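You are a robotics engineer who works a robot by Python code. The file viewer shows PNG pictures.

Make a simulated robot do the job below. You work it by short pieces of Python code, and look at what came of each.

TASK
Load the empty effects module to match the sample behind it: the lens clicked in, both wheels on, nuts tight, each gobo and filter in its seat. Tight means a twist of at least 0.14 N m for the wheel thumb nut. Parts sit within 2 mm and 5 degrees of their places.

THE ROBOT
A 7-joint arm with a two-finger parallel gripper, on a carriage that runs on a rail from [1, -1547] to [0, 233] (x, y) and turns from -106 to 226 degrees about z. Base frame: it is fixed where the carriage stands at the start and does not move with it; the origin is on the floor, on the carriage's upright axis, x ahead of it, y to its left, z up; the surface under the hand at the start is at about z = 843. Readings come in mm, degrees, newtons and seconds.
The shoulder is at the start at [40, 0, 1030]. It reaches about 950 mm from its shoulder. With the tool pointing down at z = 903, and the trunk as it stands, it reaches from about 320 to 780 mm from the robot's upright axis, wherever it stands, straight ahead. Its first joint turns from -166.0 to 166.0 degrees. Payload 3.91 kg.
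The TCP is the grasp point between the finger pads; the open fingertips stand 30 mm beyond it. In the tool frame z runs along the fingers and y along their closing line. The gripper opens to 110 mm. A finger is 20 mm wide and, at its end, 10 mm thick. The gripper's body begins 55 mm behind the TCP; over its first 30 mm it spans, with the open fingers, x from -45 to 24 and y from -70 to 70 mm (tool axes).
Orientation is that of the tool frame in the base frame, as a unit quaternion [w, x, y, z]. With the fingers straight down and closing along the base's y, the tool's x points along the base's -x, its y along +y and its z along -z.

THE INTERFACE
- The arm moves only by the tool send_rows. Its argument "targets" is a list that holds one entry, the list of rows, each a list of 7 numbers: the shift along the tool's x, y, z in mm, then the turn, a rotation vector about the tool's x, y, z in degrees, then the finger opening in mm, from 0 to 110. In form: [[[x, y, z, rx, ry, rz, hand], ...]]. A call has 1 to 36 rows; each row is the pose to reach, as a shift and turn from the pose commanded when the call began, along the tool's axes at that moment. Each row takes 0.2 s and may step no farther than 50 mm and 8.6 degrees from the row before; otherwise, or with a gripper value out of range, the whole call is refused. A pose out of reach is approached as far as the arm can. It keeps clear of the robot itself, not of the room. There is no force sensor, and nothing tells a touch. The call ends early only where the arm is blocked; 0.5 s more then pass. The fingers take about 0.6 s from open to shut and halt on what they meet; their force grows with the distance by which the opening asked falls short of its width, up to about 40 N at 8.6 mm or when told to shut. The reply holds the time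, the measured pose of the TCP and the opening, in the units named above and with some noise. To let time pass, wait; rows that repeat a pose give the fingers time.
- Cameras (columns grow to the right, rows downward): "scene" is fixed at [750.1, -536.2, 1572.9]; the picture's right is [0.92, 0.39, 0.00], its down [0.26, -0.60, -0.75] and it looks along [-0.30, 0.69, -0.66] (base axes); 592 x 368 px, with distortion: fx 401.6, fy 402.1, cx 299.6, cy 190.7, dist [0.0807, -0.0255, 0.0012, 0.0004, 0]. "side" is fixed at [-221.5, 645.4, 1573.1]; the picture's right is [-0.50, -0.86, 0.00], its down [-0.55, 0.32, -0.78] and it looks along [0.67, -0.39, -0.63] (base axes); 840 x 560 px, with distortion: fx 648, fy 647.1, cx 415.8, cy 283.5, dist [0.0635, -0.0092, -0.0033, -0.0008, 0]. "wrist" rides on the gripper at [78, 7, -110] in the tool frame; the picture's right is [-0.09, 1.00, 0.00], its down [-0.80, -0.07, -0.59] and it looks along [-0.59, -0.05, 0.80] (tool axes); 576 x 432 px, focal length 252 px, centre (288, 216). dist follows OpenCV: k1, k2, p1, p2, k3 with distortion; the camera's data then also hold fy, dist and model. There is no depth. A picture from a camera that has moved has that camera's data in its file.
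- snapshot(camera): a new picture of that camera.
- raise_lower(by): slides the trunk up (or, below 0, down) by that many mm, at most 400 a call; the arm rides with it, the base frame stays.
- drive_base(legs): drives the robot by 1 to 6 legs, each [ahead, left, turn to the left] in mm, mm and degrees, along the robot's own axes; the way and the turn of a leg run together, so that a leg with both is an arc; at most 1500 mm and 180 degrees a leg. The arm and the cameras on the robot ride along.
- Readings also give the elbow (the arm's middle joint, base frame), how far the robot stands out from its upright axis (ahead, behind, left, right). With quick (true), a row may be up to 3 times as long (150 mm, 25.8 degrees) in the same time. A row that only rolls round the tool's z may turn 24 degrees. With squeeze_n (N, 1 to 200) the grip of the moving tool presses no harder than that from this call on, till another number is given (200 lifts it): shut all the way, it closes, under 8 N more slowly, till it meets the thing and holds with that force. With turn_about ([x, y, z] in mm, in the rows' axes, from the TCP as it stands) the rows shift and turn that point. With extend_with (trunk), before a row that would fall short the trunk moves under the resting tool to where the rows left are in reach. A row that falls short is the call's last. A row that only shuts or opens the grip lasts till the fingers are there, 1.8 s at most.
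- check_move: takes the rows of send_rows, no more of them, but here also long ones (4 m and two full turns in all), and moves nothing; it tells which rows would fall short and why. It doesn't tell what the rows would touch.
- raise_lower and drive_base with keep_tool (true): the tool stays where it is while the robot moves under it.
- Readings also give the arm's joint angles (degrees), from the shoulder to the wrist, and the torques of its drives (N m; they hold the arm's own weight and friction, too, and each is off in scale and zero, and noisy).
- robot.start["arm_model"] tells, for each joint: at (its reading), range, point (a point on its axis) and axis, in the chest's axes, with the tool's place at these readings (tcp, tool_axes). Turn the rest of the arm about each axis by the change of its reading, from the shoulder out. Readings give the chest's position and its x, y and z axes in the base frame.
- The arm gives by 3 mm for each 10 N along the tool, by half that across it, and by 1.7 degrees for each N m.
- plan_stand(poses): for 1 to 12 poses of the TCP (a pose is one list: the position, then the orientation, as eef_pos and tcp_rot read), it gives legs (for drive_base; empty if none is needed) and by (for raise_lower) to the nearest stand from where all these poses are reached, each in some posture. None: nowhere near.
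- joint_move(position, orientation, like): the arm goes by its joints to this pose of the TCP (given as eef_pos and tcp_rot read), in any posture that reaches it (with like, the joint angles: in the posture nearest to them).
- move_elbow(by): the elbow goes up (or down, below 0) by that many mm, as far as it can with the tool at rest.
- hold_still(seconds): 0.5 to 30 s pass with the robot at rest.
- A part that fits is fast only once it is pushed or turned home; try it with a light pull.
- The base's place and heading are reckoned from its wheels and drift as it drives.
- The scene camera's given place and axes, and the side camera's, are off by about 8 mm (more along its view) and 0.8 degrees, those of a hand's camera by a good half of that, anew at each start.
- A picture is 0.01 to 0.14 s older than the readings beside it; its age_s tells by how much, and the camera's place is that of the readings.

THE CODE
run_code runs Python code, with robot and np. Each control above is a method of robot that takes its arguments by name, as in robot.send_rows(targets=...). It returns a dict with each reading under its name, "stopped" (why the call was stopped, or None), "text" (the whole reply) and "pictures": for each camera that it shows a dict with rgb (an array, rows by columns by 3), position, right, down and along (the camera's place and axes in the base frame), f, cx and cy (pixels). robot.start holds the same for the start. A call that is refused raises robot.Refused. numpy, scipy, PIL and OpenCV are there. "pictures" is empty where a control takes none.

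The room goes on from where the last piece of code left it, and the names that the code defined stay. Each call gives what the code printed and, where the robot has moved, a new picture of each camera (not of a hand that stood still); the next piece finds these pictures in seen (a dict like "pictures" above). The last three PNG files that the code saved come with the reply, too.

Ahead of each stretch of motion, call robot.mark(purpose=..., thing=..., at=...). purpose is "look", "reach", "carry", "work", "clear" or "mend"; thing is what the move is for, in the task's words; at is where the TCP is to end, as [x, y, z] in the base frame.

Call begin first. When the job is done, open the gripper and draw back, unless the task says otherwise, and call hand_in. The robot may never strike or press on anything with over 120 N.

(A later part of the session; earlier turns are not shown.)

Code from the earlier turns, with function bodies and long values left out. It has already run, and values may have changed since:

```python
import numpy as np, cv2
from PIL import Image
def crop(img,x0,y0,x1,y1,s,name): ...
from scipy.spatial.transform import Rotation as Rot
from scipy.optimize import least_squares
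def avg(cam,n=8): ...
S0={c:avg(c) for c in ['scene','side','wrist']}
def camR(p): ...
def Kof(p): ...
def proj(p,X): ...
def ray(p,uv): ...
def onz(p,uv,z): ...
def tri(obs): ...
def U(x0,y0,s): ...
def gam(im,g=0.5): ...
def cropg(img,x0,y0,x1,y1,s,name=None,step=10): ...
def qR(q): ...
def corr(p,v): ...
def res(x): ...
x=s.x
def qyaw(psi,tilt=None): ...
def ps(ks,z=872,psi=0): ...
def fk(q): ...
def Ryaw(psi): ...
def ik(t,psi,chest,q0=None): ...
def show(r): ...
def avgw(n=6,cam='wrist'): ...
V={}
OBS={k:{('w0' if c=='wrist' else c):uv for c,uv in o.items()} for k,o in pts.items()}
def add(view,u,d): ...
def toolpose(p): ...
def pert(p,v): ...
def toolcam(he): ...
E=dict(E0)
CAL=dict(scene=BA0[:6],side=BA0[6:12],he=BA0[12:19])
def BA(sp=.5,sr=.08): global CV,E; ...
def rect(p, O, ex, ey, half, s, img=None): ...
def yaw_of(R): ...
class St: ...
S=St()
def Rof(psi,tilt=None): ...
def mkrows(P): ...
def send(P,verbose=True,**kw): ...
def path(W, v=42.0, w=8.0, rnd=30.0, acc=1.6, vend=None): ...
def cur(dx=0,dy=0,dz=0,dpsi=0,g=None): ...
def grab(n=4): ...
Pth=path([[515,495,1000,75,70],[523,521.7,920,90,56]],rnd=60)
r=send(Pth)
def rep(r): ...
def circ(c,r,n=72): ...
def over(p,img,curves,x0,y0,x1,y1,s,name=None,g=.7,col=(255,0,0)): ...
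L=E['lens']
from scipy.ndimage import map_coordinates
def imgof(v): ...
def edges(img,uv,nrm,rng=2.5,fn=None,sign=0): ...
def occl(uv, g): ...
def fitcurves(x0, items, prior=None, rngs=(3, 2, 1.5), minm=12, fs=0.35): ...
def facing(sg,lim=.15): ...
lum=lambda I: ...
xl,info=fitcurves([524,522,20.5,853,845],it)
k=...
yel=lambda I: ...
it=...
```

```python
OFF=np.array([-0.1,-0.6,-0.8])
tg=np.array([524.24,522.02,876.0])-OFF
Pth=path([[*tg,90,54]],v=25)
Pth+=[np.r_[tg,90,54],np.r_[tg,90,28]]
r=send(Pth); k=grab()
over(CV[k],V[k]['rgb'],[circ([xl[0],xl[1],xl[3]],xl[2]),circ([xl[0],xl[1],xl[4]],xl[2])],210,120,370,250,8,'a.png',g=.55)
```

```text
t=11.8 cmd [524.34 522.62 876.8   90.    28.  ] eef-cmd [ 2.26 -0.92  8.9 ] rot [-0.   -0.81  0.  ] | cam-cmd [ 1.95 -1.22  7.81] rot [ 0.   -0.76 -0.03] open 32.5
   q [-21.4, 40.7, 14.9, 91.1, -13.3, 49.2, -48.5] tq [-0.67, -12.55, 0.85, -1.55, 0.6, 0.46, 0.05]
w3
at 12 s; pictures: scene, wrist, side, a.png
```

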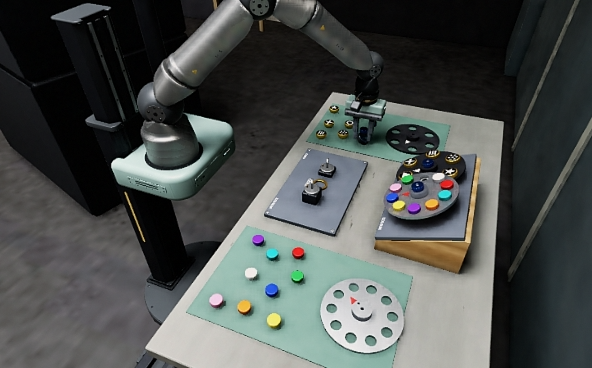

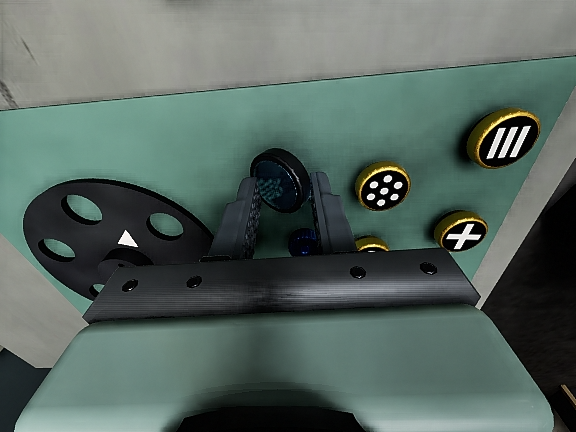

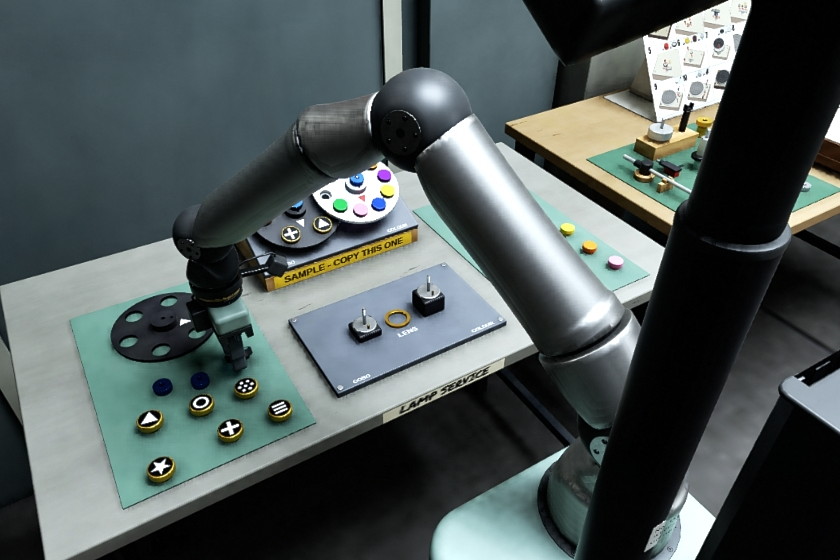

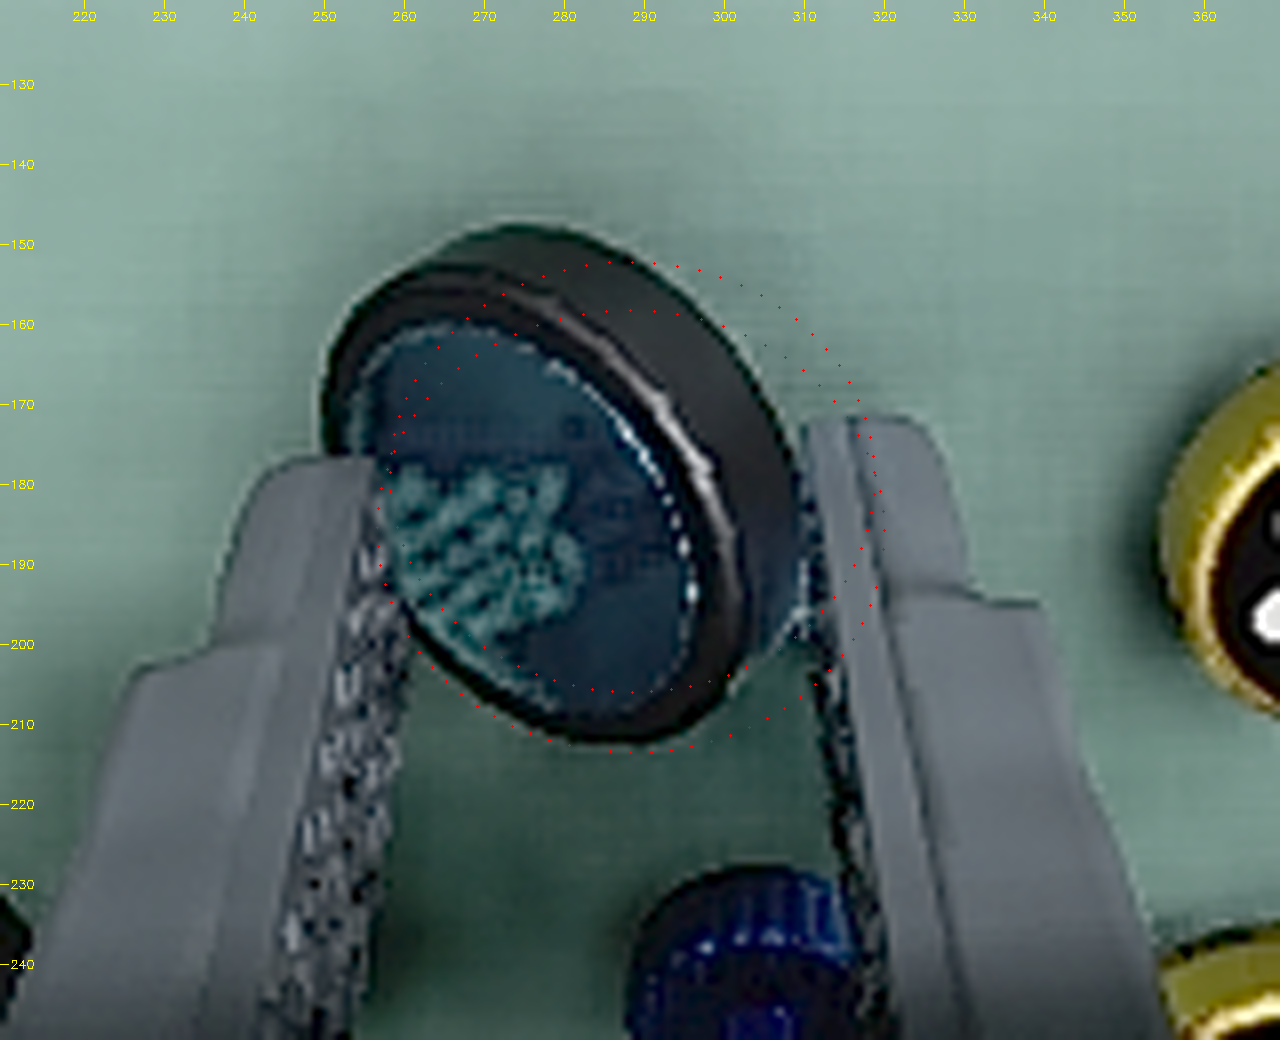

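```python
print(S.r['text'])
sd=avgw(4,'side'); sn=avgw(4,'scene')
t,R=toolpose(V['w3']); g=S.r['opening']
Fw=np.array([[x,sg*(g/2+y),30] for x in(-9.7,9.7) for y in(0,8) for sg in(-1,1)])@R.T+t
a=over(CV['side'],sd['rgb'],[Fw],200,320,290,400,9,g=.55)
b=over(CV['scene'],sn['rgb'],[Fw],340,105,390,155,14,g=.55)
Image.fromarray(np.hstack([a[:700],b[:700]])).save('a.png')
over(CV['w3'],V['w3']['rgb'],[Fw,circ(E['dots'],16.5),circ(E['bars'],16.5),[E['dots'],E['bars'],E['cross']]],230,90,550,260,4.5,'b.png',g=.6)
print(Fw)
```

```text
time_s: 11.8
eef_pos: [526.6, 521.7, 885.7]
tcp_rot: [-0.005, 0.707, -0.707, 0.005]
opening: 32.5
joint angles: [-21.4, 40.7, 14.9, 91.1, -13.3, 49.2, -48.5]
joint torques: [-0.67, -12.55, 0.85, -1.55, 0.6, 0.46, 0.05]
elbow: [293.4, 329.2, 1295.0]
joints allow a turn about the tool's z of: [270.0, -150.0]
trunk travel left (down, up): [-475.0, 115.0]
robot x, y, heading: [0.4, 222.6, 0.1]
stands out: [583.0, 209.0, 357.0, 1980.0]
chest position: [-0.5, 222.9, 1031.2]
chest axes: [[1.0, 0.0014, 0.0006], [-0.0014, 1.0, 0.0004], [-0.0006, -0.0004, 1.0]]
[[542.94 531.09 854.83]
 [510.44 531.11 854.4 ]
 [550.94 531.09 854.93]
 [502.44 531.11 854.29]
 [542.93 511.69 854.83]
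 [510.43 511.71 854.4 ]
 [550.93 511.69 854.93]
 [502.43 511.71 854.29]]
at 12 s; pictures: a.png, b.png
```

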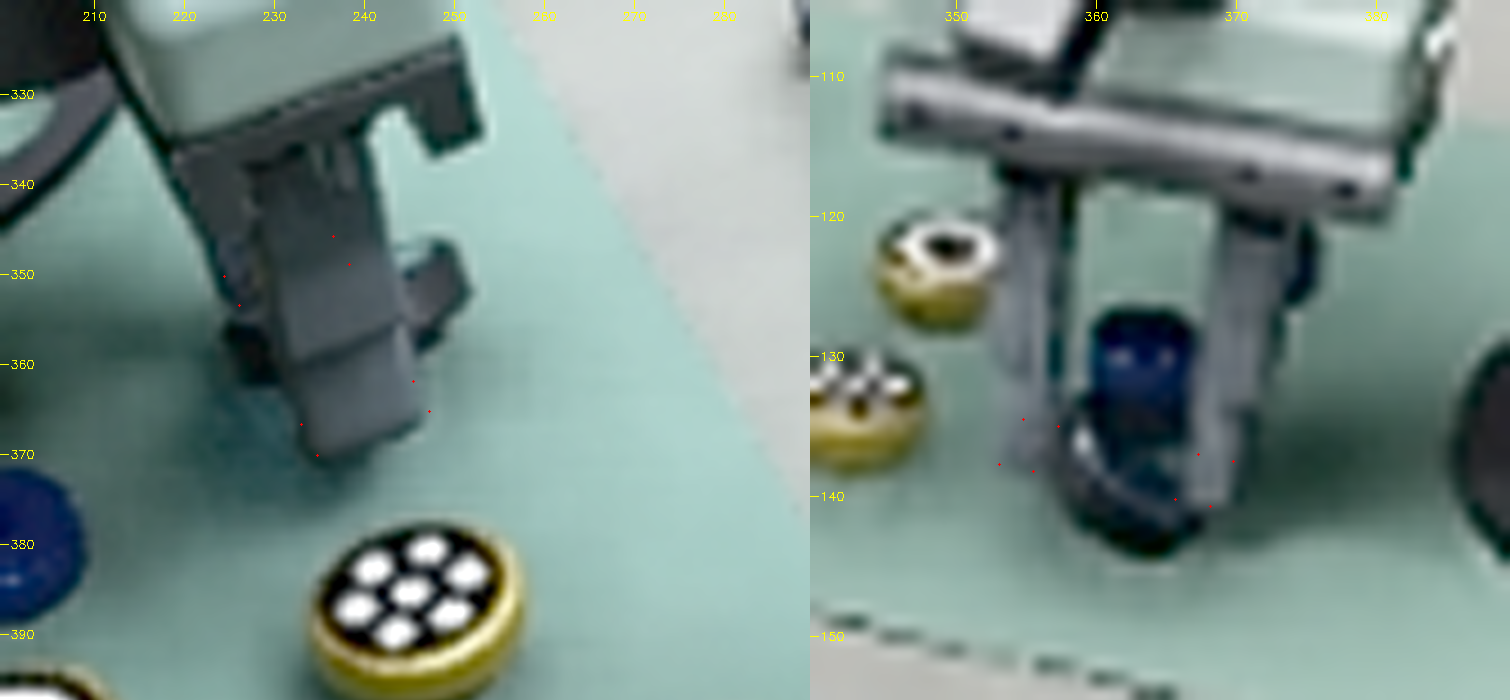

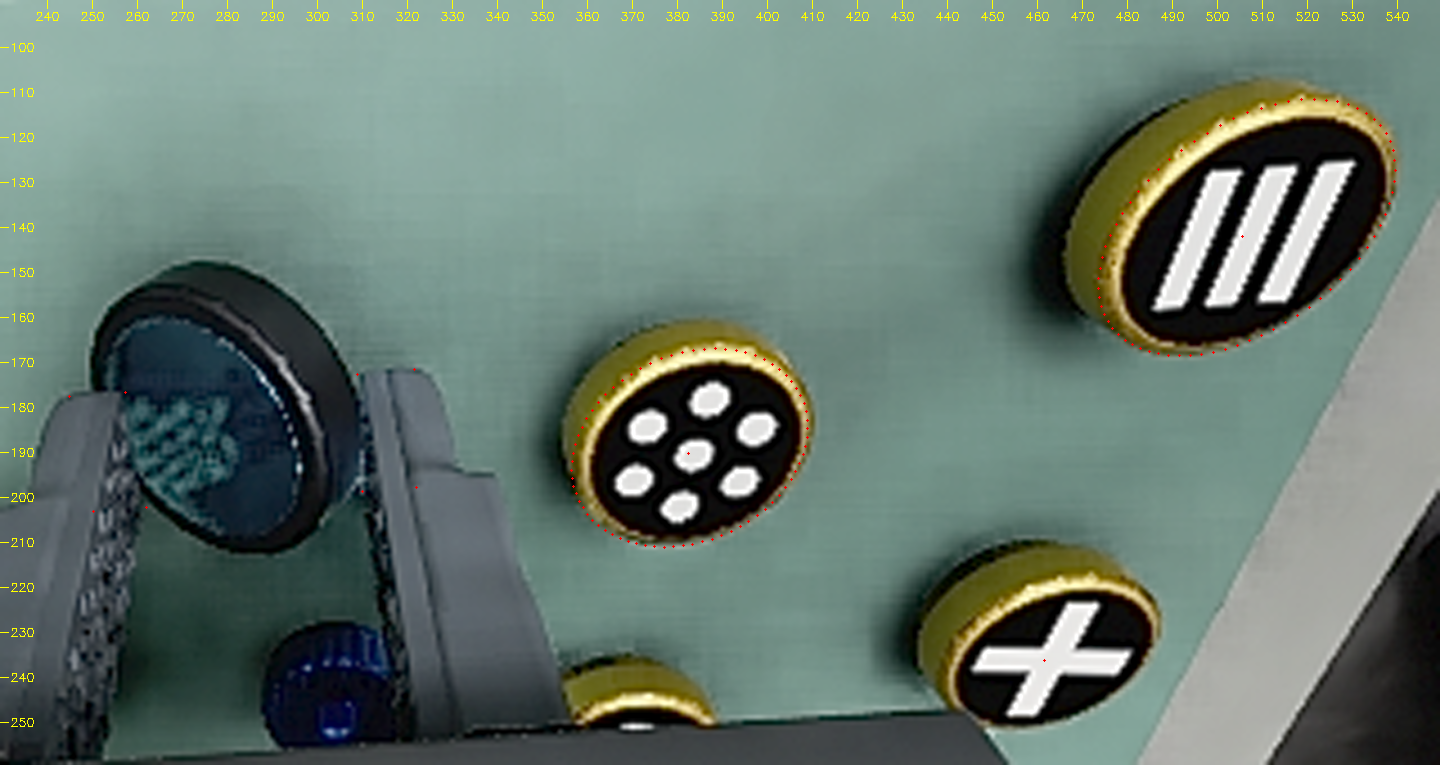

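```python
robot.mark(purpose='mend',thing='lens',at=[525,522,892])
Pth=[cur(0.5,0,4),cur(1,0,7),cur(1.5,0,9,g=33),cur(1.5,0,11,g=38),cur(1.5,0,13,g=45),cur(1.5,0,15,g=53),cur(1.5,0,15,g=60)]
r=send(Pth); k=grab()
over(CV[k],V[k]['rgb'],[circ([xl[0],xl[1],xl[3]],xl[2]),circ([xl[0],xl[1],xl[4]],xl[2])],210,120,370,250,8,'a.png',g=.55)
```

```text
t=13.3 cmd [525.84 522.62 891.8   90.    60.  ] eef-cmd [-0.64  0.88 -0.2 ] rot [ 0.08 -0.08  0.  ] | cam-cmd [ 0.49 -1.1   0.39] rot [ 0.06 -0.05 -0.02] open 60.0
   q [-21.1, 40.4, 15.3, 90.6, -12.7, 50.7, -49.0] tq [0.0, -23.57, 0.9, -7.73, 0.18, 0.03, 0.03]
w4
at 13 s; pictures: scene, wrist, side, a.png
```

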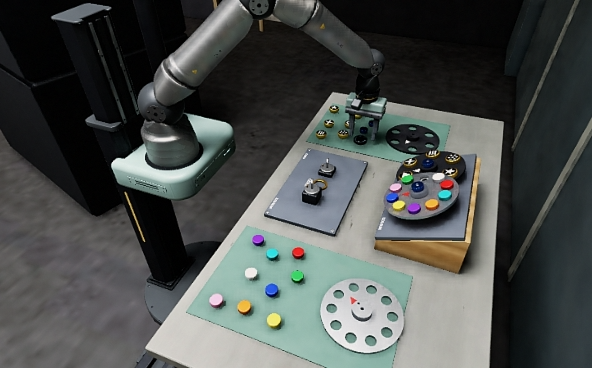

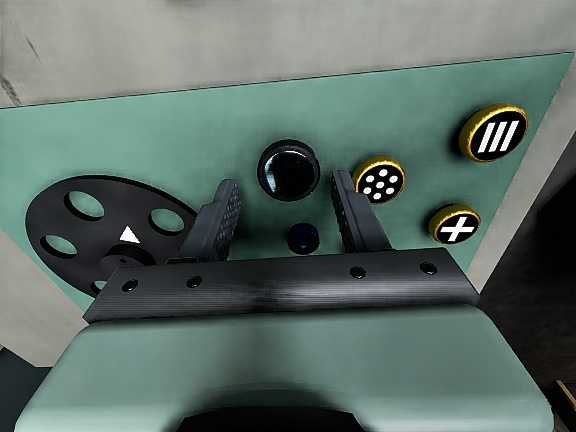

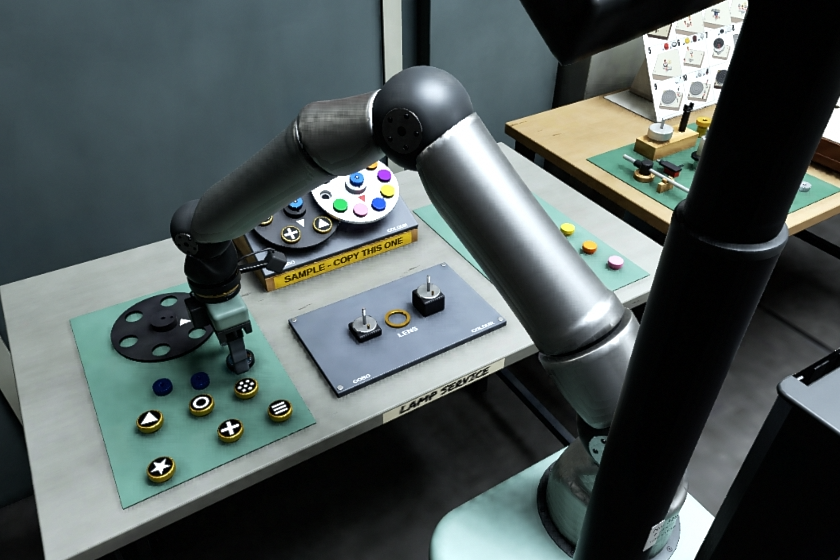

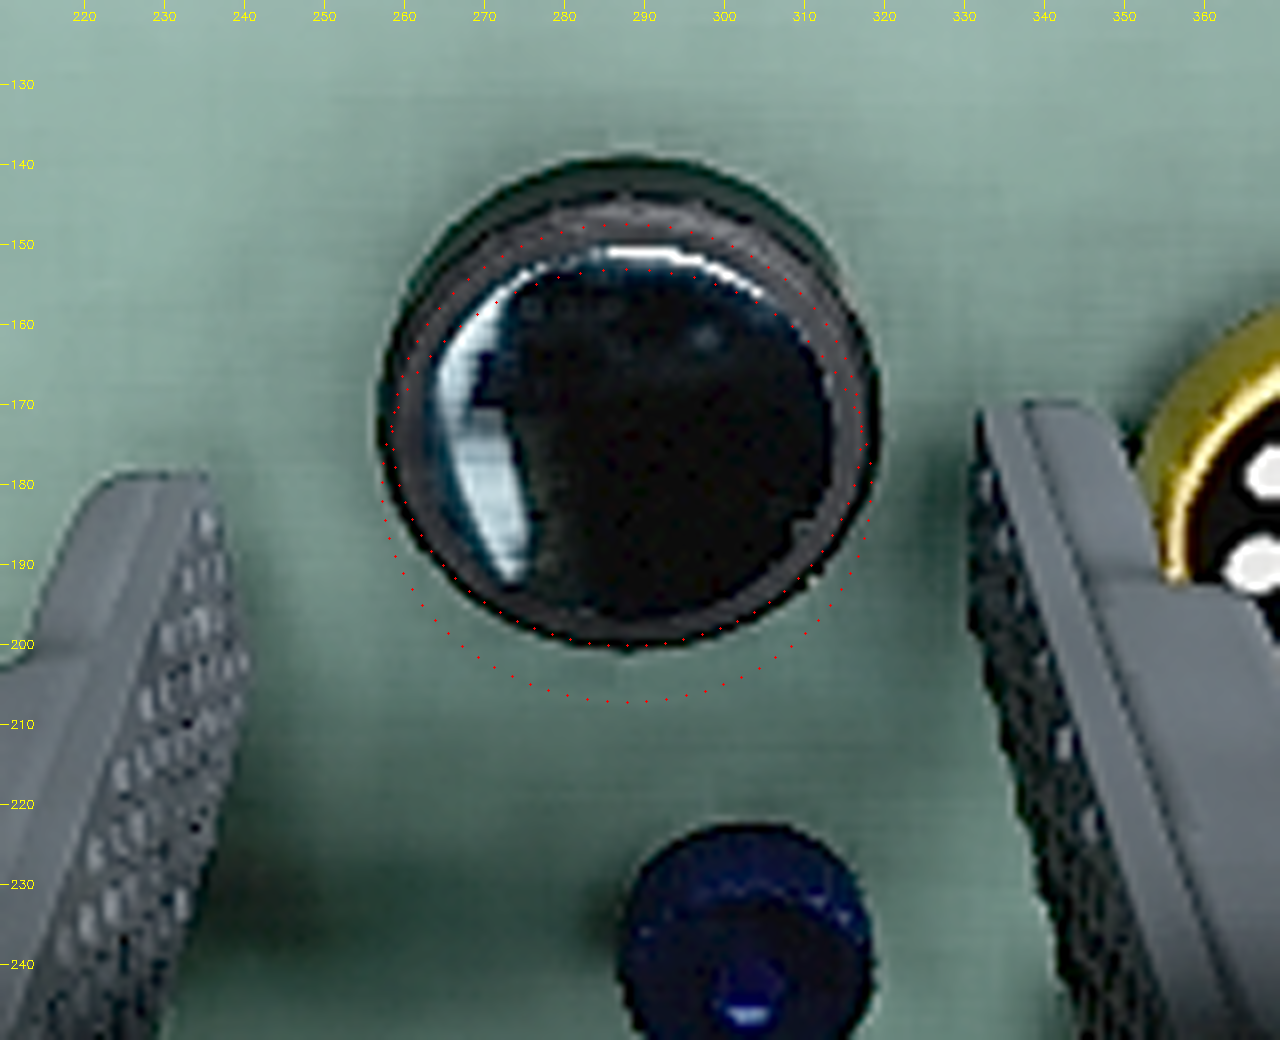

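```python
def blob(v,X,half,fn,thr,rmax,s=6,it=2):
    # centroid of a flat patch, measured in a rectified view; gives the pixel and the rectified weights
    X=np.array(X,float)
    for _ in range(it):
        im=rect(CV[v],X,[1,0,0],[0,1,0],half,s,imgof(v).astype(np.float32)); f=fn(im)
        a=half-(np.arange(f.shape[0])+.5)/s; A,B=np.meshgrid(a,a,indexing='ij'); m=np.hypot(A,B)<rmax
        lo,hi=np.percentile(f[m],[8,92]); w=np.clip((f-lo)/(hi-lo),0,1) if thr is None else np.clip((f-thr[0])/(thr[1]-thr[0]),0,1)
        w=np.clip((w-.3)/.4,0,1)*m
        X=X+[(w*A).sum()/w.sum(),(w*B).sum()/w.sum(),0]
    return X,w,A,B
def visible(v,X,r):
    uv=proj(CV[v],circ(X,r,16)); H,W_=V[v]['rgb'].shape[:2]
    if ((uv<2)|(uv>[W_-3,H-3])).any(): return False
    if ((circ(X,r,16)-CV[v]['position'])@CV[v]['along']<20).any(): return False
    return not(v[0]=='w' and occl(uv,V[v]['r']['opening']).any())
minc=lambda I:I.min(-1)
SYM=dict(star=5,dots=6,bars=2,cross=4,tri=3,ringg=0)
def gobo(v,k,X=None):
    X,w,A,B=blob(v,E[k] if X is None else X,15,minc,None,13.6); n=SYM[k]; ang=0
    if n:
        th=np.arctan2(B,A); rr=np.hypot(A,B)
        if k=='bars':
            gx,gy=np.gradient(cv2.GaussianBlur(w.astype(np.float32),(0,0),3)); ang=np.degrees(np.angle(((gx+1j*gy)**2).sum()))/2
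        else: ang=np.degrees(np.angle((w*rr*np.exp(1j*n*th)).sum()))/n
    return X,ang
GOB=['star','tri','cross','ringg','bars','dots']
for v in ['side','w1','w2','w3','w4']:
    for k in GOB:
        if visible(v,E[k],13):
            X,a=gobo(v,k); OBS[k][v]=proj(CV[v],X)[0]; print(v,k,X-E[k],round(a,1))
add('w4',U(0,0,1),dict(m2a=(573.2,52.3))); del OBS['m2a']['w4']
del OBS['lens']
BA()
def fitlens(v,x0):
    it=[(v,lambda x:circ([x[0],x[1],x[3]],x[2]),facing(-1),lum,1),(v,lambda x:circ([x[0],x[1],x[4]],x[2]),facing(1),lum,1)]
    return fitcurves(x0,it,prior=lambda x:(x[2:]-np.array(x0[2:]))*[3,30,3])
x2,i=fitlens('w4',[524.2,516,20.7,xl[3],xl[4]]); print(x2,i)
print(toolpose(V['w4'])[0], E['dots'])
```

```text
side star [1.21 0.59 0.  ] 27.7
side tri [0.99 0.31 0.  ] -10.6
side cross [ 0.52 -0.06  0.  ] -5.3
side ringg [0.68 0.29 0.  ] 0
side bars [ 0.67 -0.07  0.  ] -0.2
side dots [0.57 0.18 0.  ] 24.5
w1 tri [0.17 0.13 0.  ] -11.3
w1 ringg [ 0.04 -0.04  0.  ] 0
w1 bars [ 0.2 -0.1  0. ] -1.2
w1 dots [0.08 0.04 0.  ] 24.5
w2 cross [-0.35  0.14  0.  ] -5.2
w2 bars [0.1  0.37 0.  ] -0.5
w3 bars [-1.07  0.36  0.  ] -0.5
w3 dots [-0.95  0.31  0.  ] 24.3
w4 cross [-1.93  0.97  0.  ] -5.1
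w4 bars [-1.65  0.39  0.  ] -0.3
he [ 1.91 -2.08 -5.22  0.06  0.01  0.02  0.  ] [ 9.67 -0.03] rms 0.49348565238790304
w0 [-0.11  0.08  0.85  0.04  0.04  0.07]
w1 [-0.    0.15 -0.14 -0.04 -0.04 -0.01]
w2 [-0.54 -0.26  0.25 -0.    0.02  0.01]
w3 [ 0.15 -0.02  0.01 -0.   -0.    0.  ]
w4 [ 0.28  0.1  -0.44  0.   -0.02  0.  ]
[523.84 516.26  20.82 853.88 844.51] n=69 med=0.14
[526.33 521.52 892.19] [463.03 527.51 856.15]
at 13 s; pictures: none, as the robot has not moved
```

```python
robot.mark(purpose='reach',thing='lens',at=[523.8,516.3,876])
Pth=path([[523.4,517.2,884,90,60],[523.4,517.2,876.2,90,60]],v=12,rnd=5)
r=send(Pth); k=grab()
def locate(v,ks=None):
    for kk in GOB:
        if kk in MAT and visible(v,E[kk],13.5):
            X,a=gobo(v,kk); OBS[kk][v]=proj(CV[v],X)[0]; print(v,kk,X-E[kk],round(a,1))
MAT=set(GOB); locate(k)
print(fitlens(k,[523.8,516.3,20.8,855,845.5]))
over(CV[k],V[k]['rgb'],[],210,120,370,250,8,'a.png',g=.55)
```

```text
t=14.4 cmd [523.4 517.2 876.2  90.   60. ] eef-cmd [-1.6  1.3 -0.5] rot [0. 0. 0.] | cam-cmd [-2.08  0.47 -1.12] rot [-0.01  0.06 -0.1 ] open 60.0
   q [-20.8, 41.0, 15.0, 92.4, -13.1, 48.3, -48.8] tq [-0.54, -23.18, 0.84, -7.29, 0.07, -0.11, 0.1]
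w5
w5 bars [-1.  1.  0.] -0.4
(array([521.82, 516.2 ,  20.6 , 855.  , 846.74]), 'n=67 med=0.11')
at 14 s; pictures: scene, wrist, side, a.png
```

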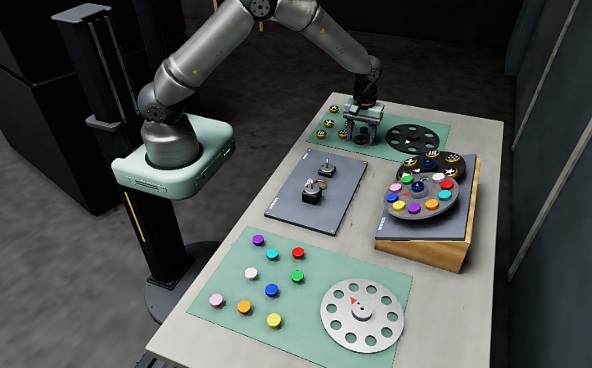

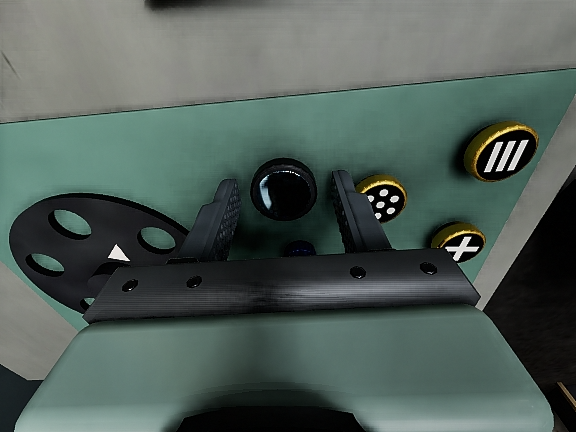

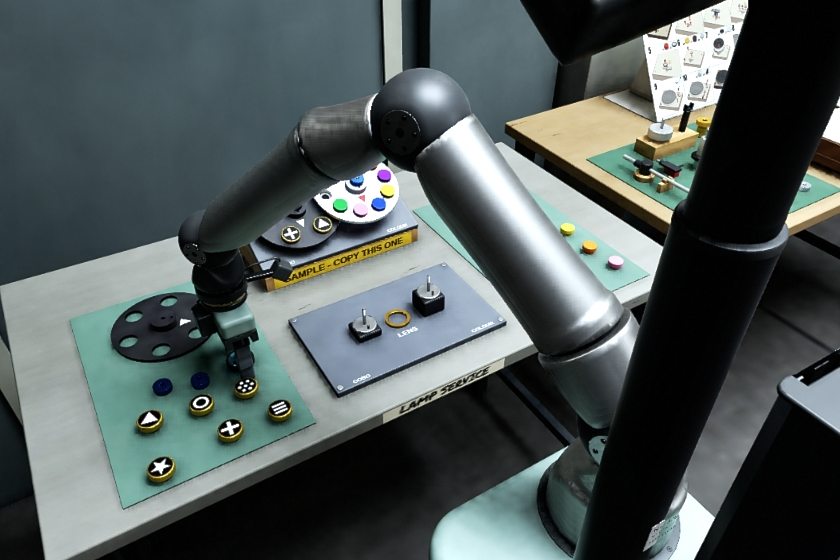

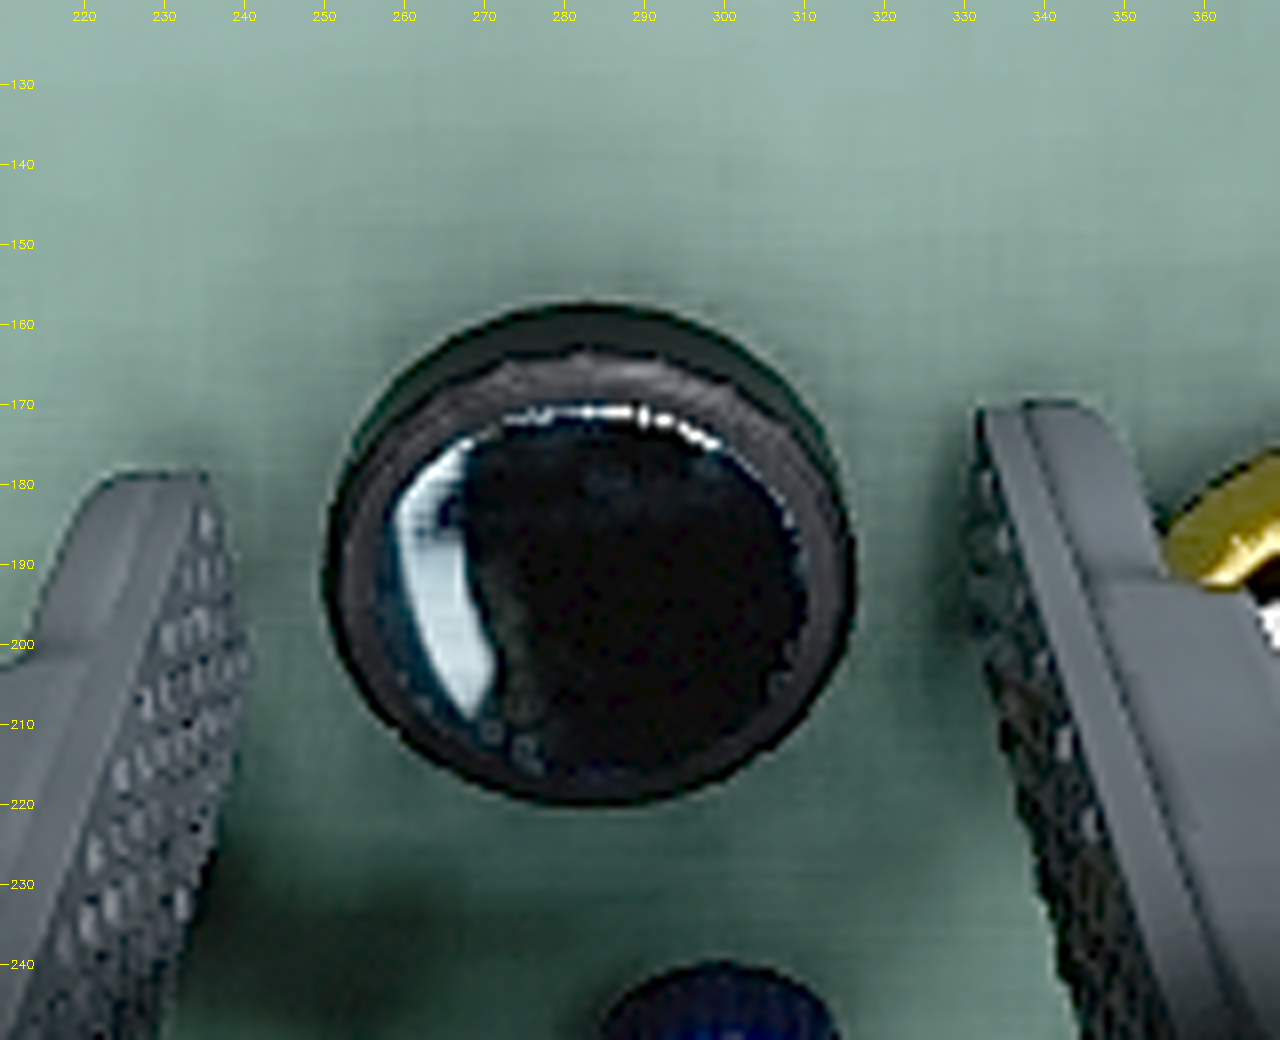

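```python
r=send([cur(g=0)],squeeze_n=25); k=grab()
print(fitlens(k,[*toolpose(V[k])[0][:2]+[0,-1],20.8,855,845.5]),toolpose(V[k])[0])
over(CV[k],V[k]['rgb'],[],210,120,370,250,8,'a.png',g=.55)
```

```text
t=15.7 cmd [523.4 517.2 876.2  90.    0. ] eef-cmd [-1.6  1.3 -0.4] rot [ 0.08 -0.08  0.  ] | cam-cmd [-2.07  0.46 -1.03] rot [-0.02  0.05 -0.09] open 40.7
   q [-20.8, 41.0, 15.0, 92.4, -13.1, 48.3, -48.8] tq [0.04, -22.83, 0.94, -7.38, 0.02, -0.1, 0.07]
w6
(array([521.43, 516.44,  20.38, 855.  , 845.52]), 'n=50 med=0.10') [521.33 517.66 875.17]
at 16 s; pictures: scene, wrist, side, a.png
```

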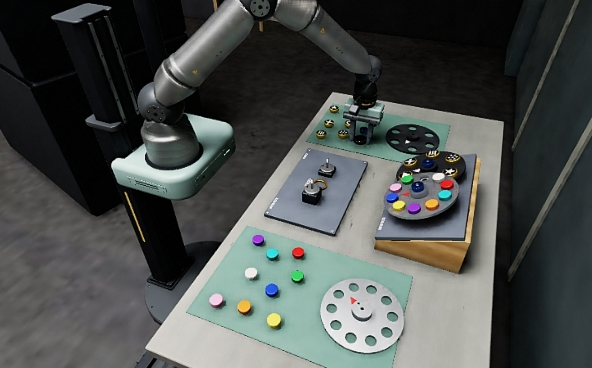

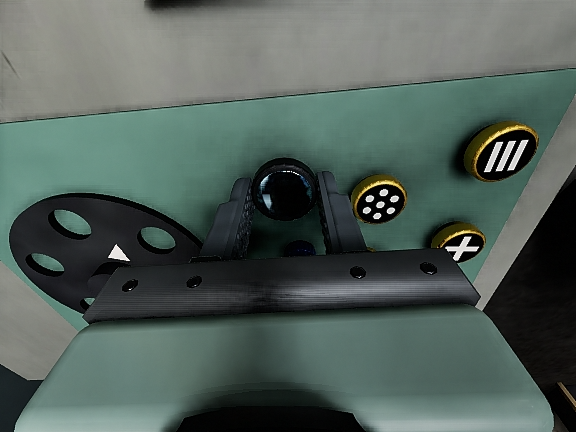

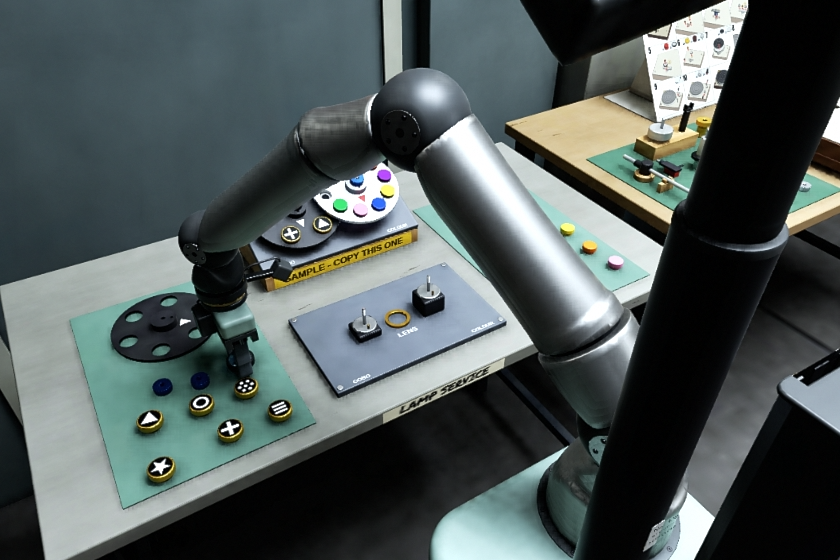

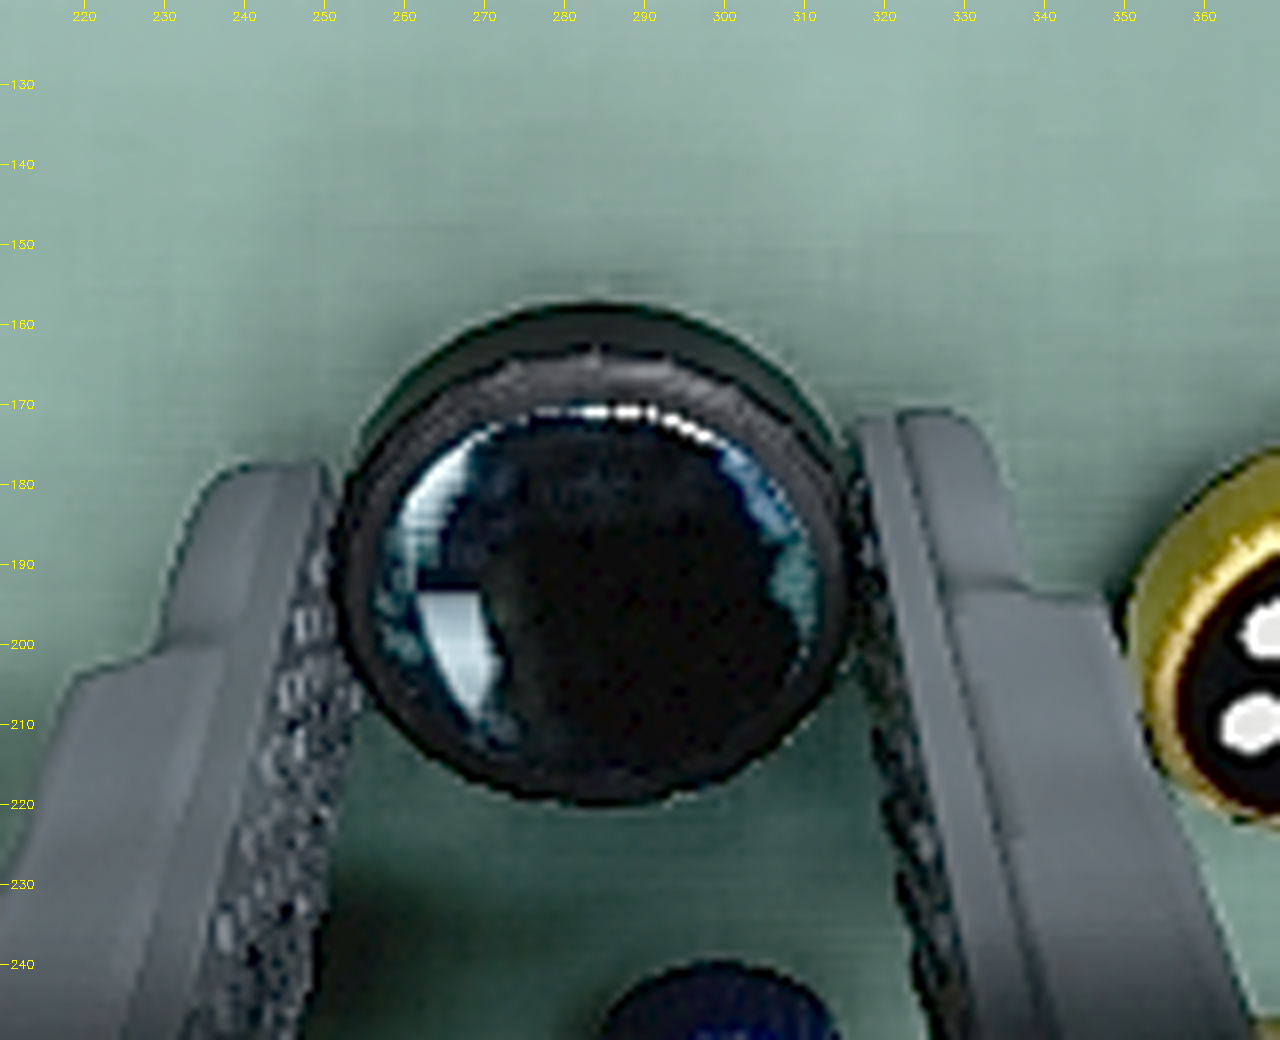

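```python
robot.mark(purpose='carry',thing='lens',at=[481,263,886])
Pth=path([[523.4,517.2,935,90,0],[500,380,965,90,0],[481,263.3,965,90,0],[481,263.3,925,90,0]],rnd=35)
r=send(Pth); k=grab()
over(CV[k],V[k]['rgb'],[],0,0,576,270,2.7,'a.png',g=.8)
```

```text
t=18.2 cmd [481.  263.3 925.   90.    0. ] eef-cmd [-0.6 -0.7  0.8] rot [ 0.08 -0.08  0.  ] | cam-cmd [-0.09 -0.18 -1.26] rot [-0.04  0.03 -0.05] open 40.7
   q [6.8, 21.7, 14.0, 116.7, -7.5, 42.4, -78.1] tq [0.3, -15.71, -0.42, -6.82, -0.04, -0.16, 0.1]
w7
at 18 s; pictures: scene, wrist, side, a.png
```

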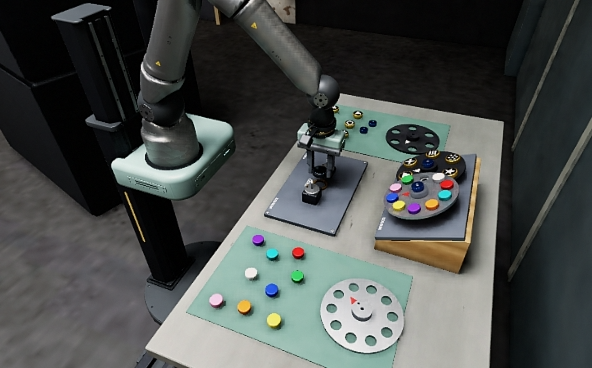

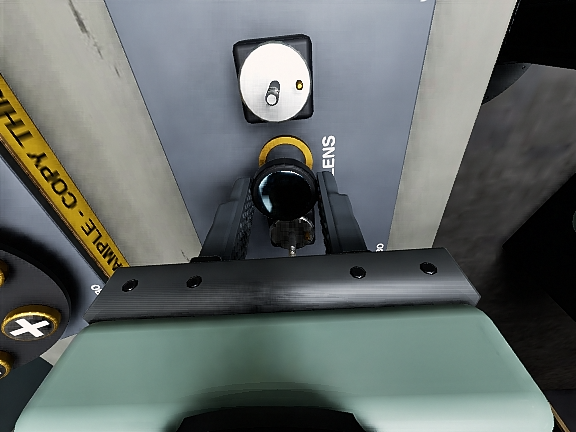

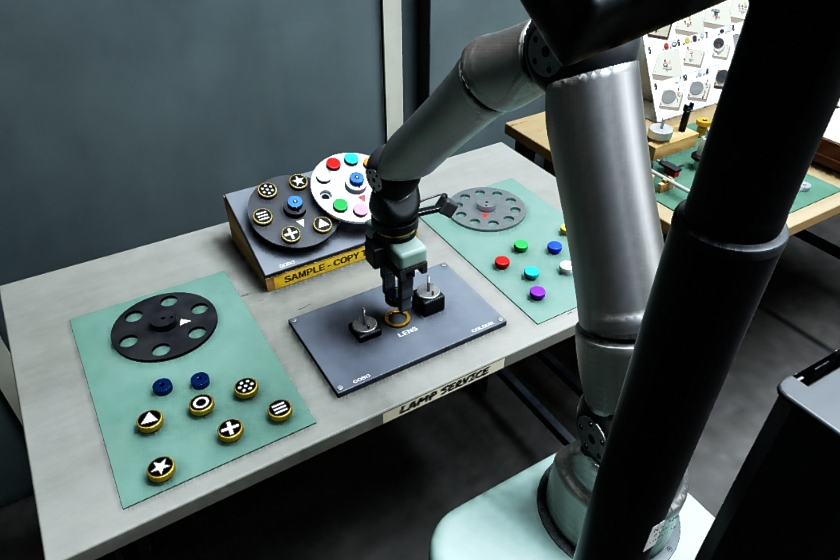

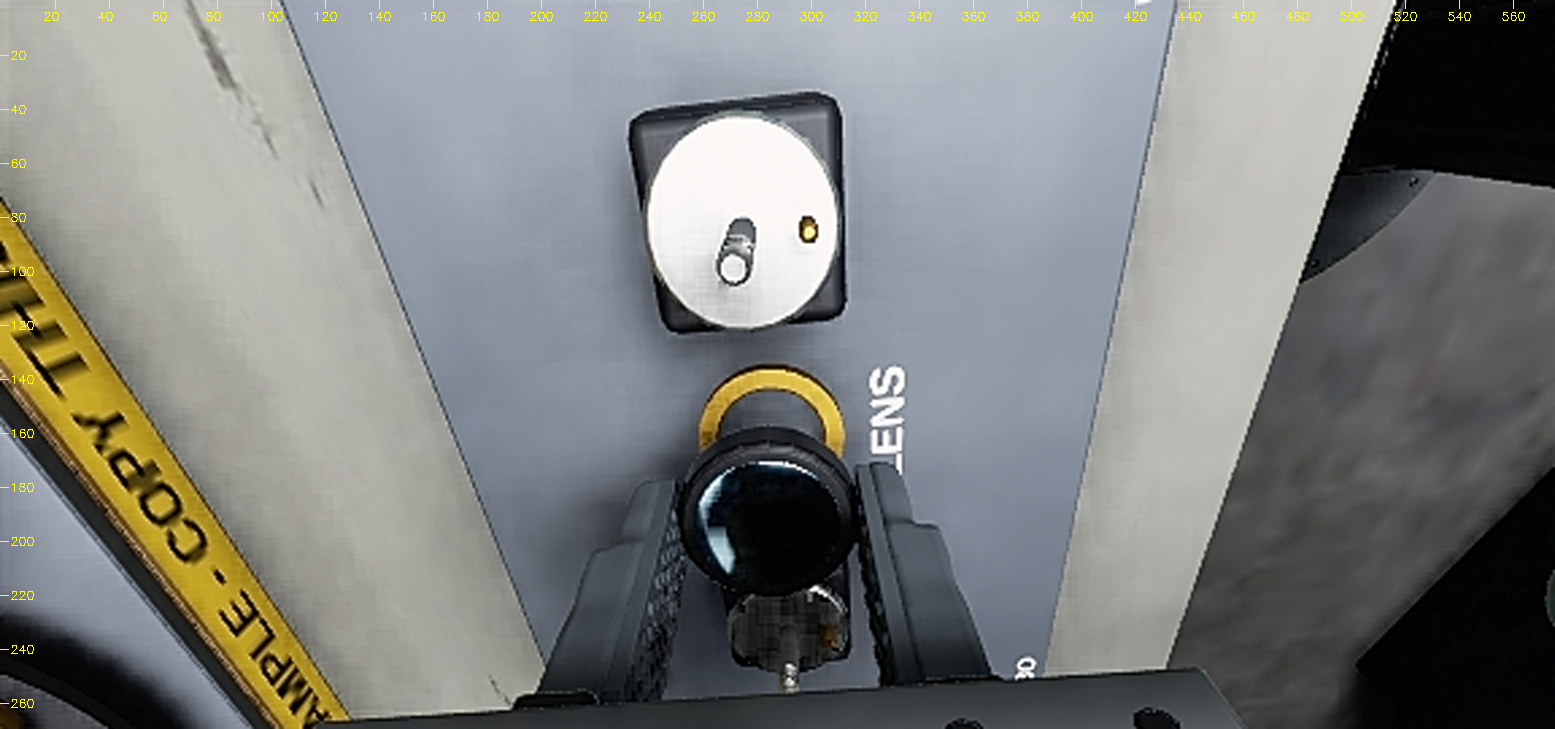

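```python
OBS.pop('ring',None)
add('w7',U(0,0,2.7),dict(cshaft=(733,267),cpin=(809,232)))
BA()
for kk in ['cshaft','gshaft','cpin','gpin','scr_nl','scr_nr','scr_fl','scr_fr','dots','m2a']: print(kk,E[kk])
def notheld(rad):
    def mk(x,cam,X):
        uv=proj(cam,X); h=cv2.convexHull(proj(toolcam(CAL['he']),np.r_[circ([1,0,19],rad),circ([1,0,31],rad)]).astype(np.float32))
        return np.array([cv2.pointPolygonTest(h,(float(a),float(b)),True)<-2.5 for a,b in uv])
    return mk
AND=lambda *fs:(lambda x,c,X:np.all([f(x,c,X) for f in fs if f],0))
def ringitems(v,m=None):
    return [(v,lambda x:circ([x[0],x[1],x[3]],x[2]),AND(facing(-1),m),yel,-1),(v,lambda x:circ([x[0],x[1],x[4]],x[2]),AND(facing(1),m),yel,-1),(v,lambda x:circ([x[0],x[1],x[3]],x[5]),AND(facing(1),m),yel,1),(v,lambda x:circ([x[0],x[1],x[4]],x[5]),AND(facing(-1),m),yel,1)]
xr,i=fitcurves([481,262.3,21,854.5,851,15.7],ringitems('w0')+ringitems('w1')+ringitems('side')+ringitems('w7',notheld(21)),rngs=(2,1.5)); print('ring',xr,i)
xr7,i=fitcurves(xr,ringitems('w7',notheld(21)),rngs=(2,1.5),prior=lambda x:(x-xr)*[0,0,1,30,1,1]); print('ring7',xr7,i)
it=[(v,lambda x:circ([x[0],x[1],x[3]],x[2]),None if v=='w7' else facing(-1,-.2),lum,-1) for v in ['w0','w1','w7','side']]
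xf,i=fitcurves([481,202.3,19,886,0],it,rngs=(3,2,1.5)); print('cflange',xf,i)
it=[(v,lambda x:circ([x[0],x[1],x[3]],x[2]),facing(-1,-.2) if v=='side' else None,lum,-1) for v in ['w0','w1','side']]
xg,i=fitcurves([481,322.3,19,868,0],it,rngs=(3,2,1.5)); print('gflange',xg,i)
print('tool',toolpose(CV['w7'])[0]-toolpose(corr(V['w7'],CAL['he']))[0]+toolpose(V['w7'])[0])
over(CV['w7'],V['w7']['rgb'],[circ([*xf[:2],xf[3]],xf[2]),circ([*xr7[:2],xr7[3]],xr7[2]),circ([*xr7[:2],xr7[3]],xr7[5]),circ(E['cshaft'],2.5,20),circ([*E['cshaft'][:2],xf[3]],3,20)],220,25,345,175,8,'a.png',g=1)
```

```text
he [ 2.   -2.19 -5.57  0.09  0.02 -0.    0.  ] [ 9.7  -0.05] rms 0.5057792194392736
w0 [-0.11  1.18  0.63  0.03  0.05  0.07]
w1 [ 0.07  0.42 -0.36 -0.03 -0.04 -0.01]
w2 [-0.58 -0.17  0.54 -0.    0.02  0.  ]
w3 [ 0.04  0.16  0.26 -0.    0.01 -0.01]
w4 [ 0.17  0.26 -0.2   0.   -0.01 -0.  ]
w5 [ 0.2  -0.31 -0.36  0.   -0.02  0.02]
w7 [-0.06 -0.41 -0.02 -0.01  0.    0.  ]
cshaft [480.52 203.31 918.84]
gshaft [480.4  322.72 900.95]
cpin [467.44 203.26 894.54]
gpin [467.63 322.96 876.  ]
scr_nl [394.14 409.49 850.85]
scr_nr [394.03 116.37 850.76]
scr_fl [567.4  409.45 850.79]
scr_fr [567.   116.43 850.75]
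dots [463.08 527.25 857.14]
m2a [361.24 463.1  839.72]
ring [480.67 262.91  20.69 855.49 852.76  15.77] n=447 med=0.15
ring7 [480.67 262.69  20.76 855.49 854.84  15.74] n=64 med=0.11
cflange [480.41 203.08  18.58 887.6    0.  ] n=174 med=0.17
gflange [480.6  322.62  18.89 868.59   0.  ] n=182 med=0.15
tool [480.85 262.71 923.73]
at 18 s; pictures: a.png
```

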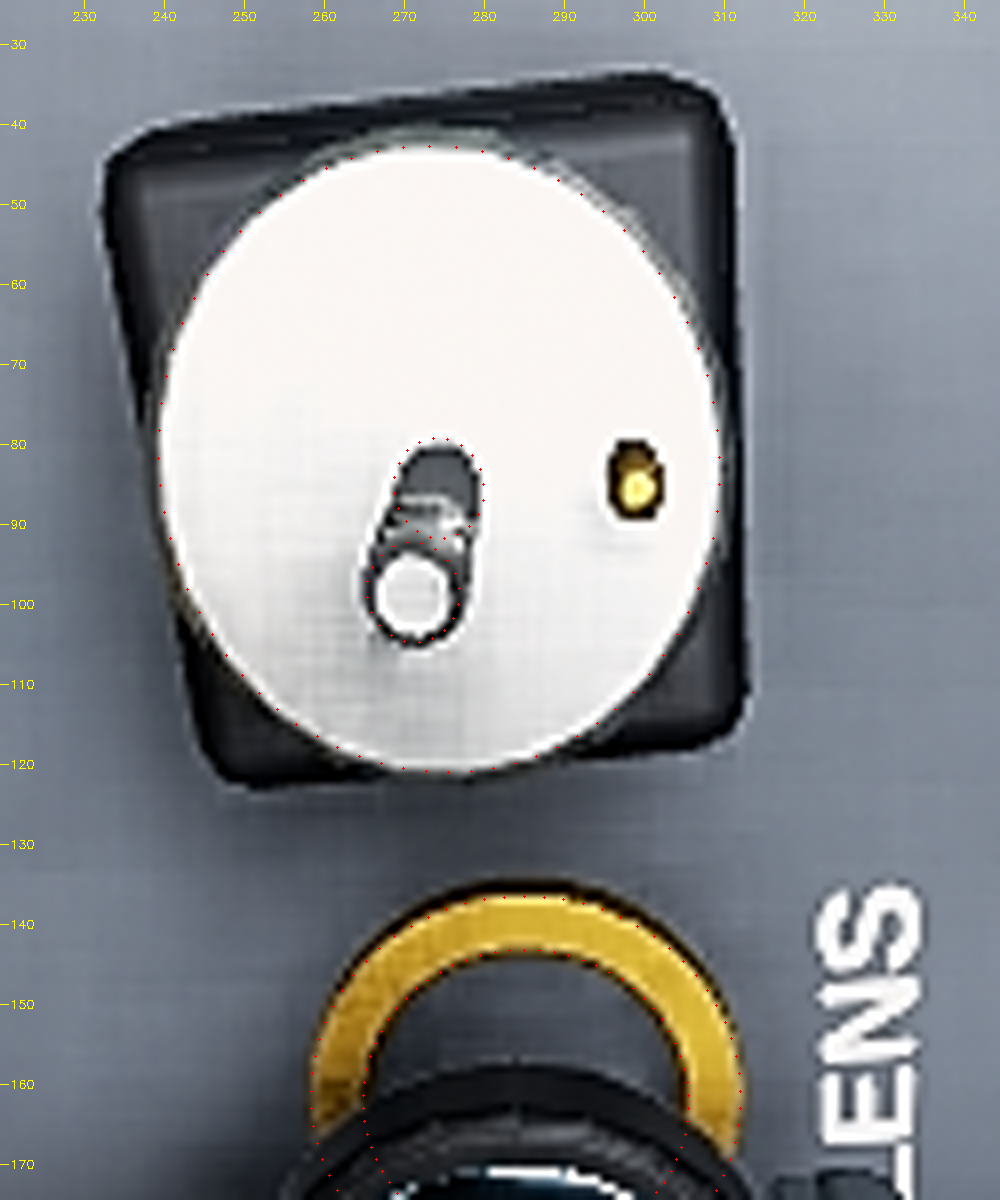

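```python
def truetool(v):
    # tool pose that belongs to the adjusted camera of this view
    tc=toolcam(CAL['he']); R=camR(CV[v]).T@camR(tc); return CV[v]['position']-R@tc['position'],R
t6,R6=truetool('w6'); t7,R7=truetool('w7')
CV['w6']=corr(V['w6'],CAL['he']); t6,R6=truetool('w6')
for zt in [19,20,21]:
    x,i=fitlens('w6',[*t6[:2]+[0,-1],20.5,t6[2]-zt,t6[2]-zt-9.5]); print(zt,x[:2]-t6[:2],x[2],t6[2]-x[3:],i)
r=send(path([[480.75,264.3,896,90,0]],v=15)); k=grab()
t8,R8=truetool(k); print(t8)
x8,i=fitcurves([*xr7[:2],*xr7[2:]],ringitems(k,notheld(21)),rngs=(3,2,1.5),prior=lambda x:(x-xr7)*[0,0,10,30,10,10]); print('ring',x8,i,x8[:2]-t8[:2])
x,i=fitcurves(xf,[(k,lambda x:circ([x[0],x[1],x[3]],x[2]),None,lum,-1)],prior=lambda x:(x-xf)*[0,0,30,0,1]); print('cflange',x,i,x-xf)
over(CV[k],V[k]['rgb'],[circ([*x8[:2],x8[3]],x8[2])],220,25,345,225,6,'a.png',g=.7)
```

```text
Traceback (most recent call last):
  File "code27", line 5, in <module>
    t6,R6=truetool('w6'); t7,R7=truetool('w7')
          ~~~~~~~~^^^^^^
  File "code27", line 4, in truetool
    tc=toolcam(CAL['he']); R=camR(CV[v]).T@camR(tc); return CV[v]['position']-R@tc['position'],R
                                  ~~^^^
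KeyError: 'w6'
at 18 s; pictures: none, as the robot has not moved
```

```python
CV['w6']=corr(V['w6'],CAL['he']); t6,R6=truetool('w6')
for zt in [19,20,21]:
    x,i=fitlens('w6',[*t6[:2]+[0,-1],20.5,t6[2]-zt,t6[2]-zt-9.5]); print(zt,x[:2]-t6[:2],x[2],t6[2]-x[3:],i)
r=send(path([[480.75,264.3,896,90,0]],v=15)); k=grab()
t8,R8=truetool(k); print(t8)
x8,i=fitcurves([*xr7[:2],*xr7[2:]],ringitems(k,notheld(21)),rngs=(3,2,1.5),prior=lambda x:(x-xr7)*[0,0,10,30,10,10]); print('ring',x8,i,x8[:2]-t8[:2])
x,i=fitcurves(xf,[(k,lambda x:circ([x[0],x[1],x[3]],x[2]),None,lum,-1)],prior=lambda x:(x-xf)*[0,0,30,0,1]); print('cflange',x,i,x-xf)
over(CV[k],V[k]['rgb'],[circ([*x8[:2],x8[3]],x8[2])],220,25,345,225,6,'a.png',g=.7)
```

```text
19 [-0.06 -1.96] 20.221906476355812 [19.   28.48] n=52 med=0.10
20 [ 0.02 -1.36] 20.38247633206294 [20.   29.48] n=51 med=0.09
21 [ 0.1  -0.76] 20.53274247428313 [21.   30.49] n=50 med=0.10
t=19.4 cmd [480.75 264.3  896.    90.     0.  ] eef-cmd [ 0.65 -0.3   0.3 ] rot [0. 0. 0.] | cam-cmd [ 0.7   0.14 -0.97] rot [ 0.02  0.03 -0.  ] open 40.7
   q [6.0, 24.9, 13.3, 117.6, -8.9, 38.5, -76.8] tq [0.13, -17.57, 0.22, -6.58, 0.05, -0.04, 0.02]
w8
[481.45 264.44 895.03]
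ring [480.06 263.4   20.76 855.49 854.84  15.74] n=29 med=0.08 [-1.39 -1.04]
cflange [480.02 203.81  18.58 887.28   0.  ] n=77 med=0.14 [-0.39  0.72 -0.   -0.31  0.  ]
at 19 s; pictures: scene, wrist, side, a.png
```

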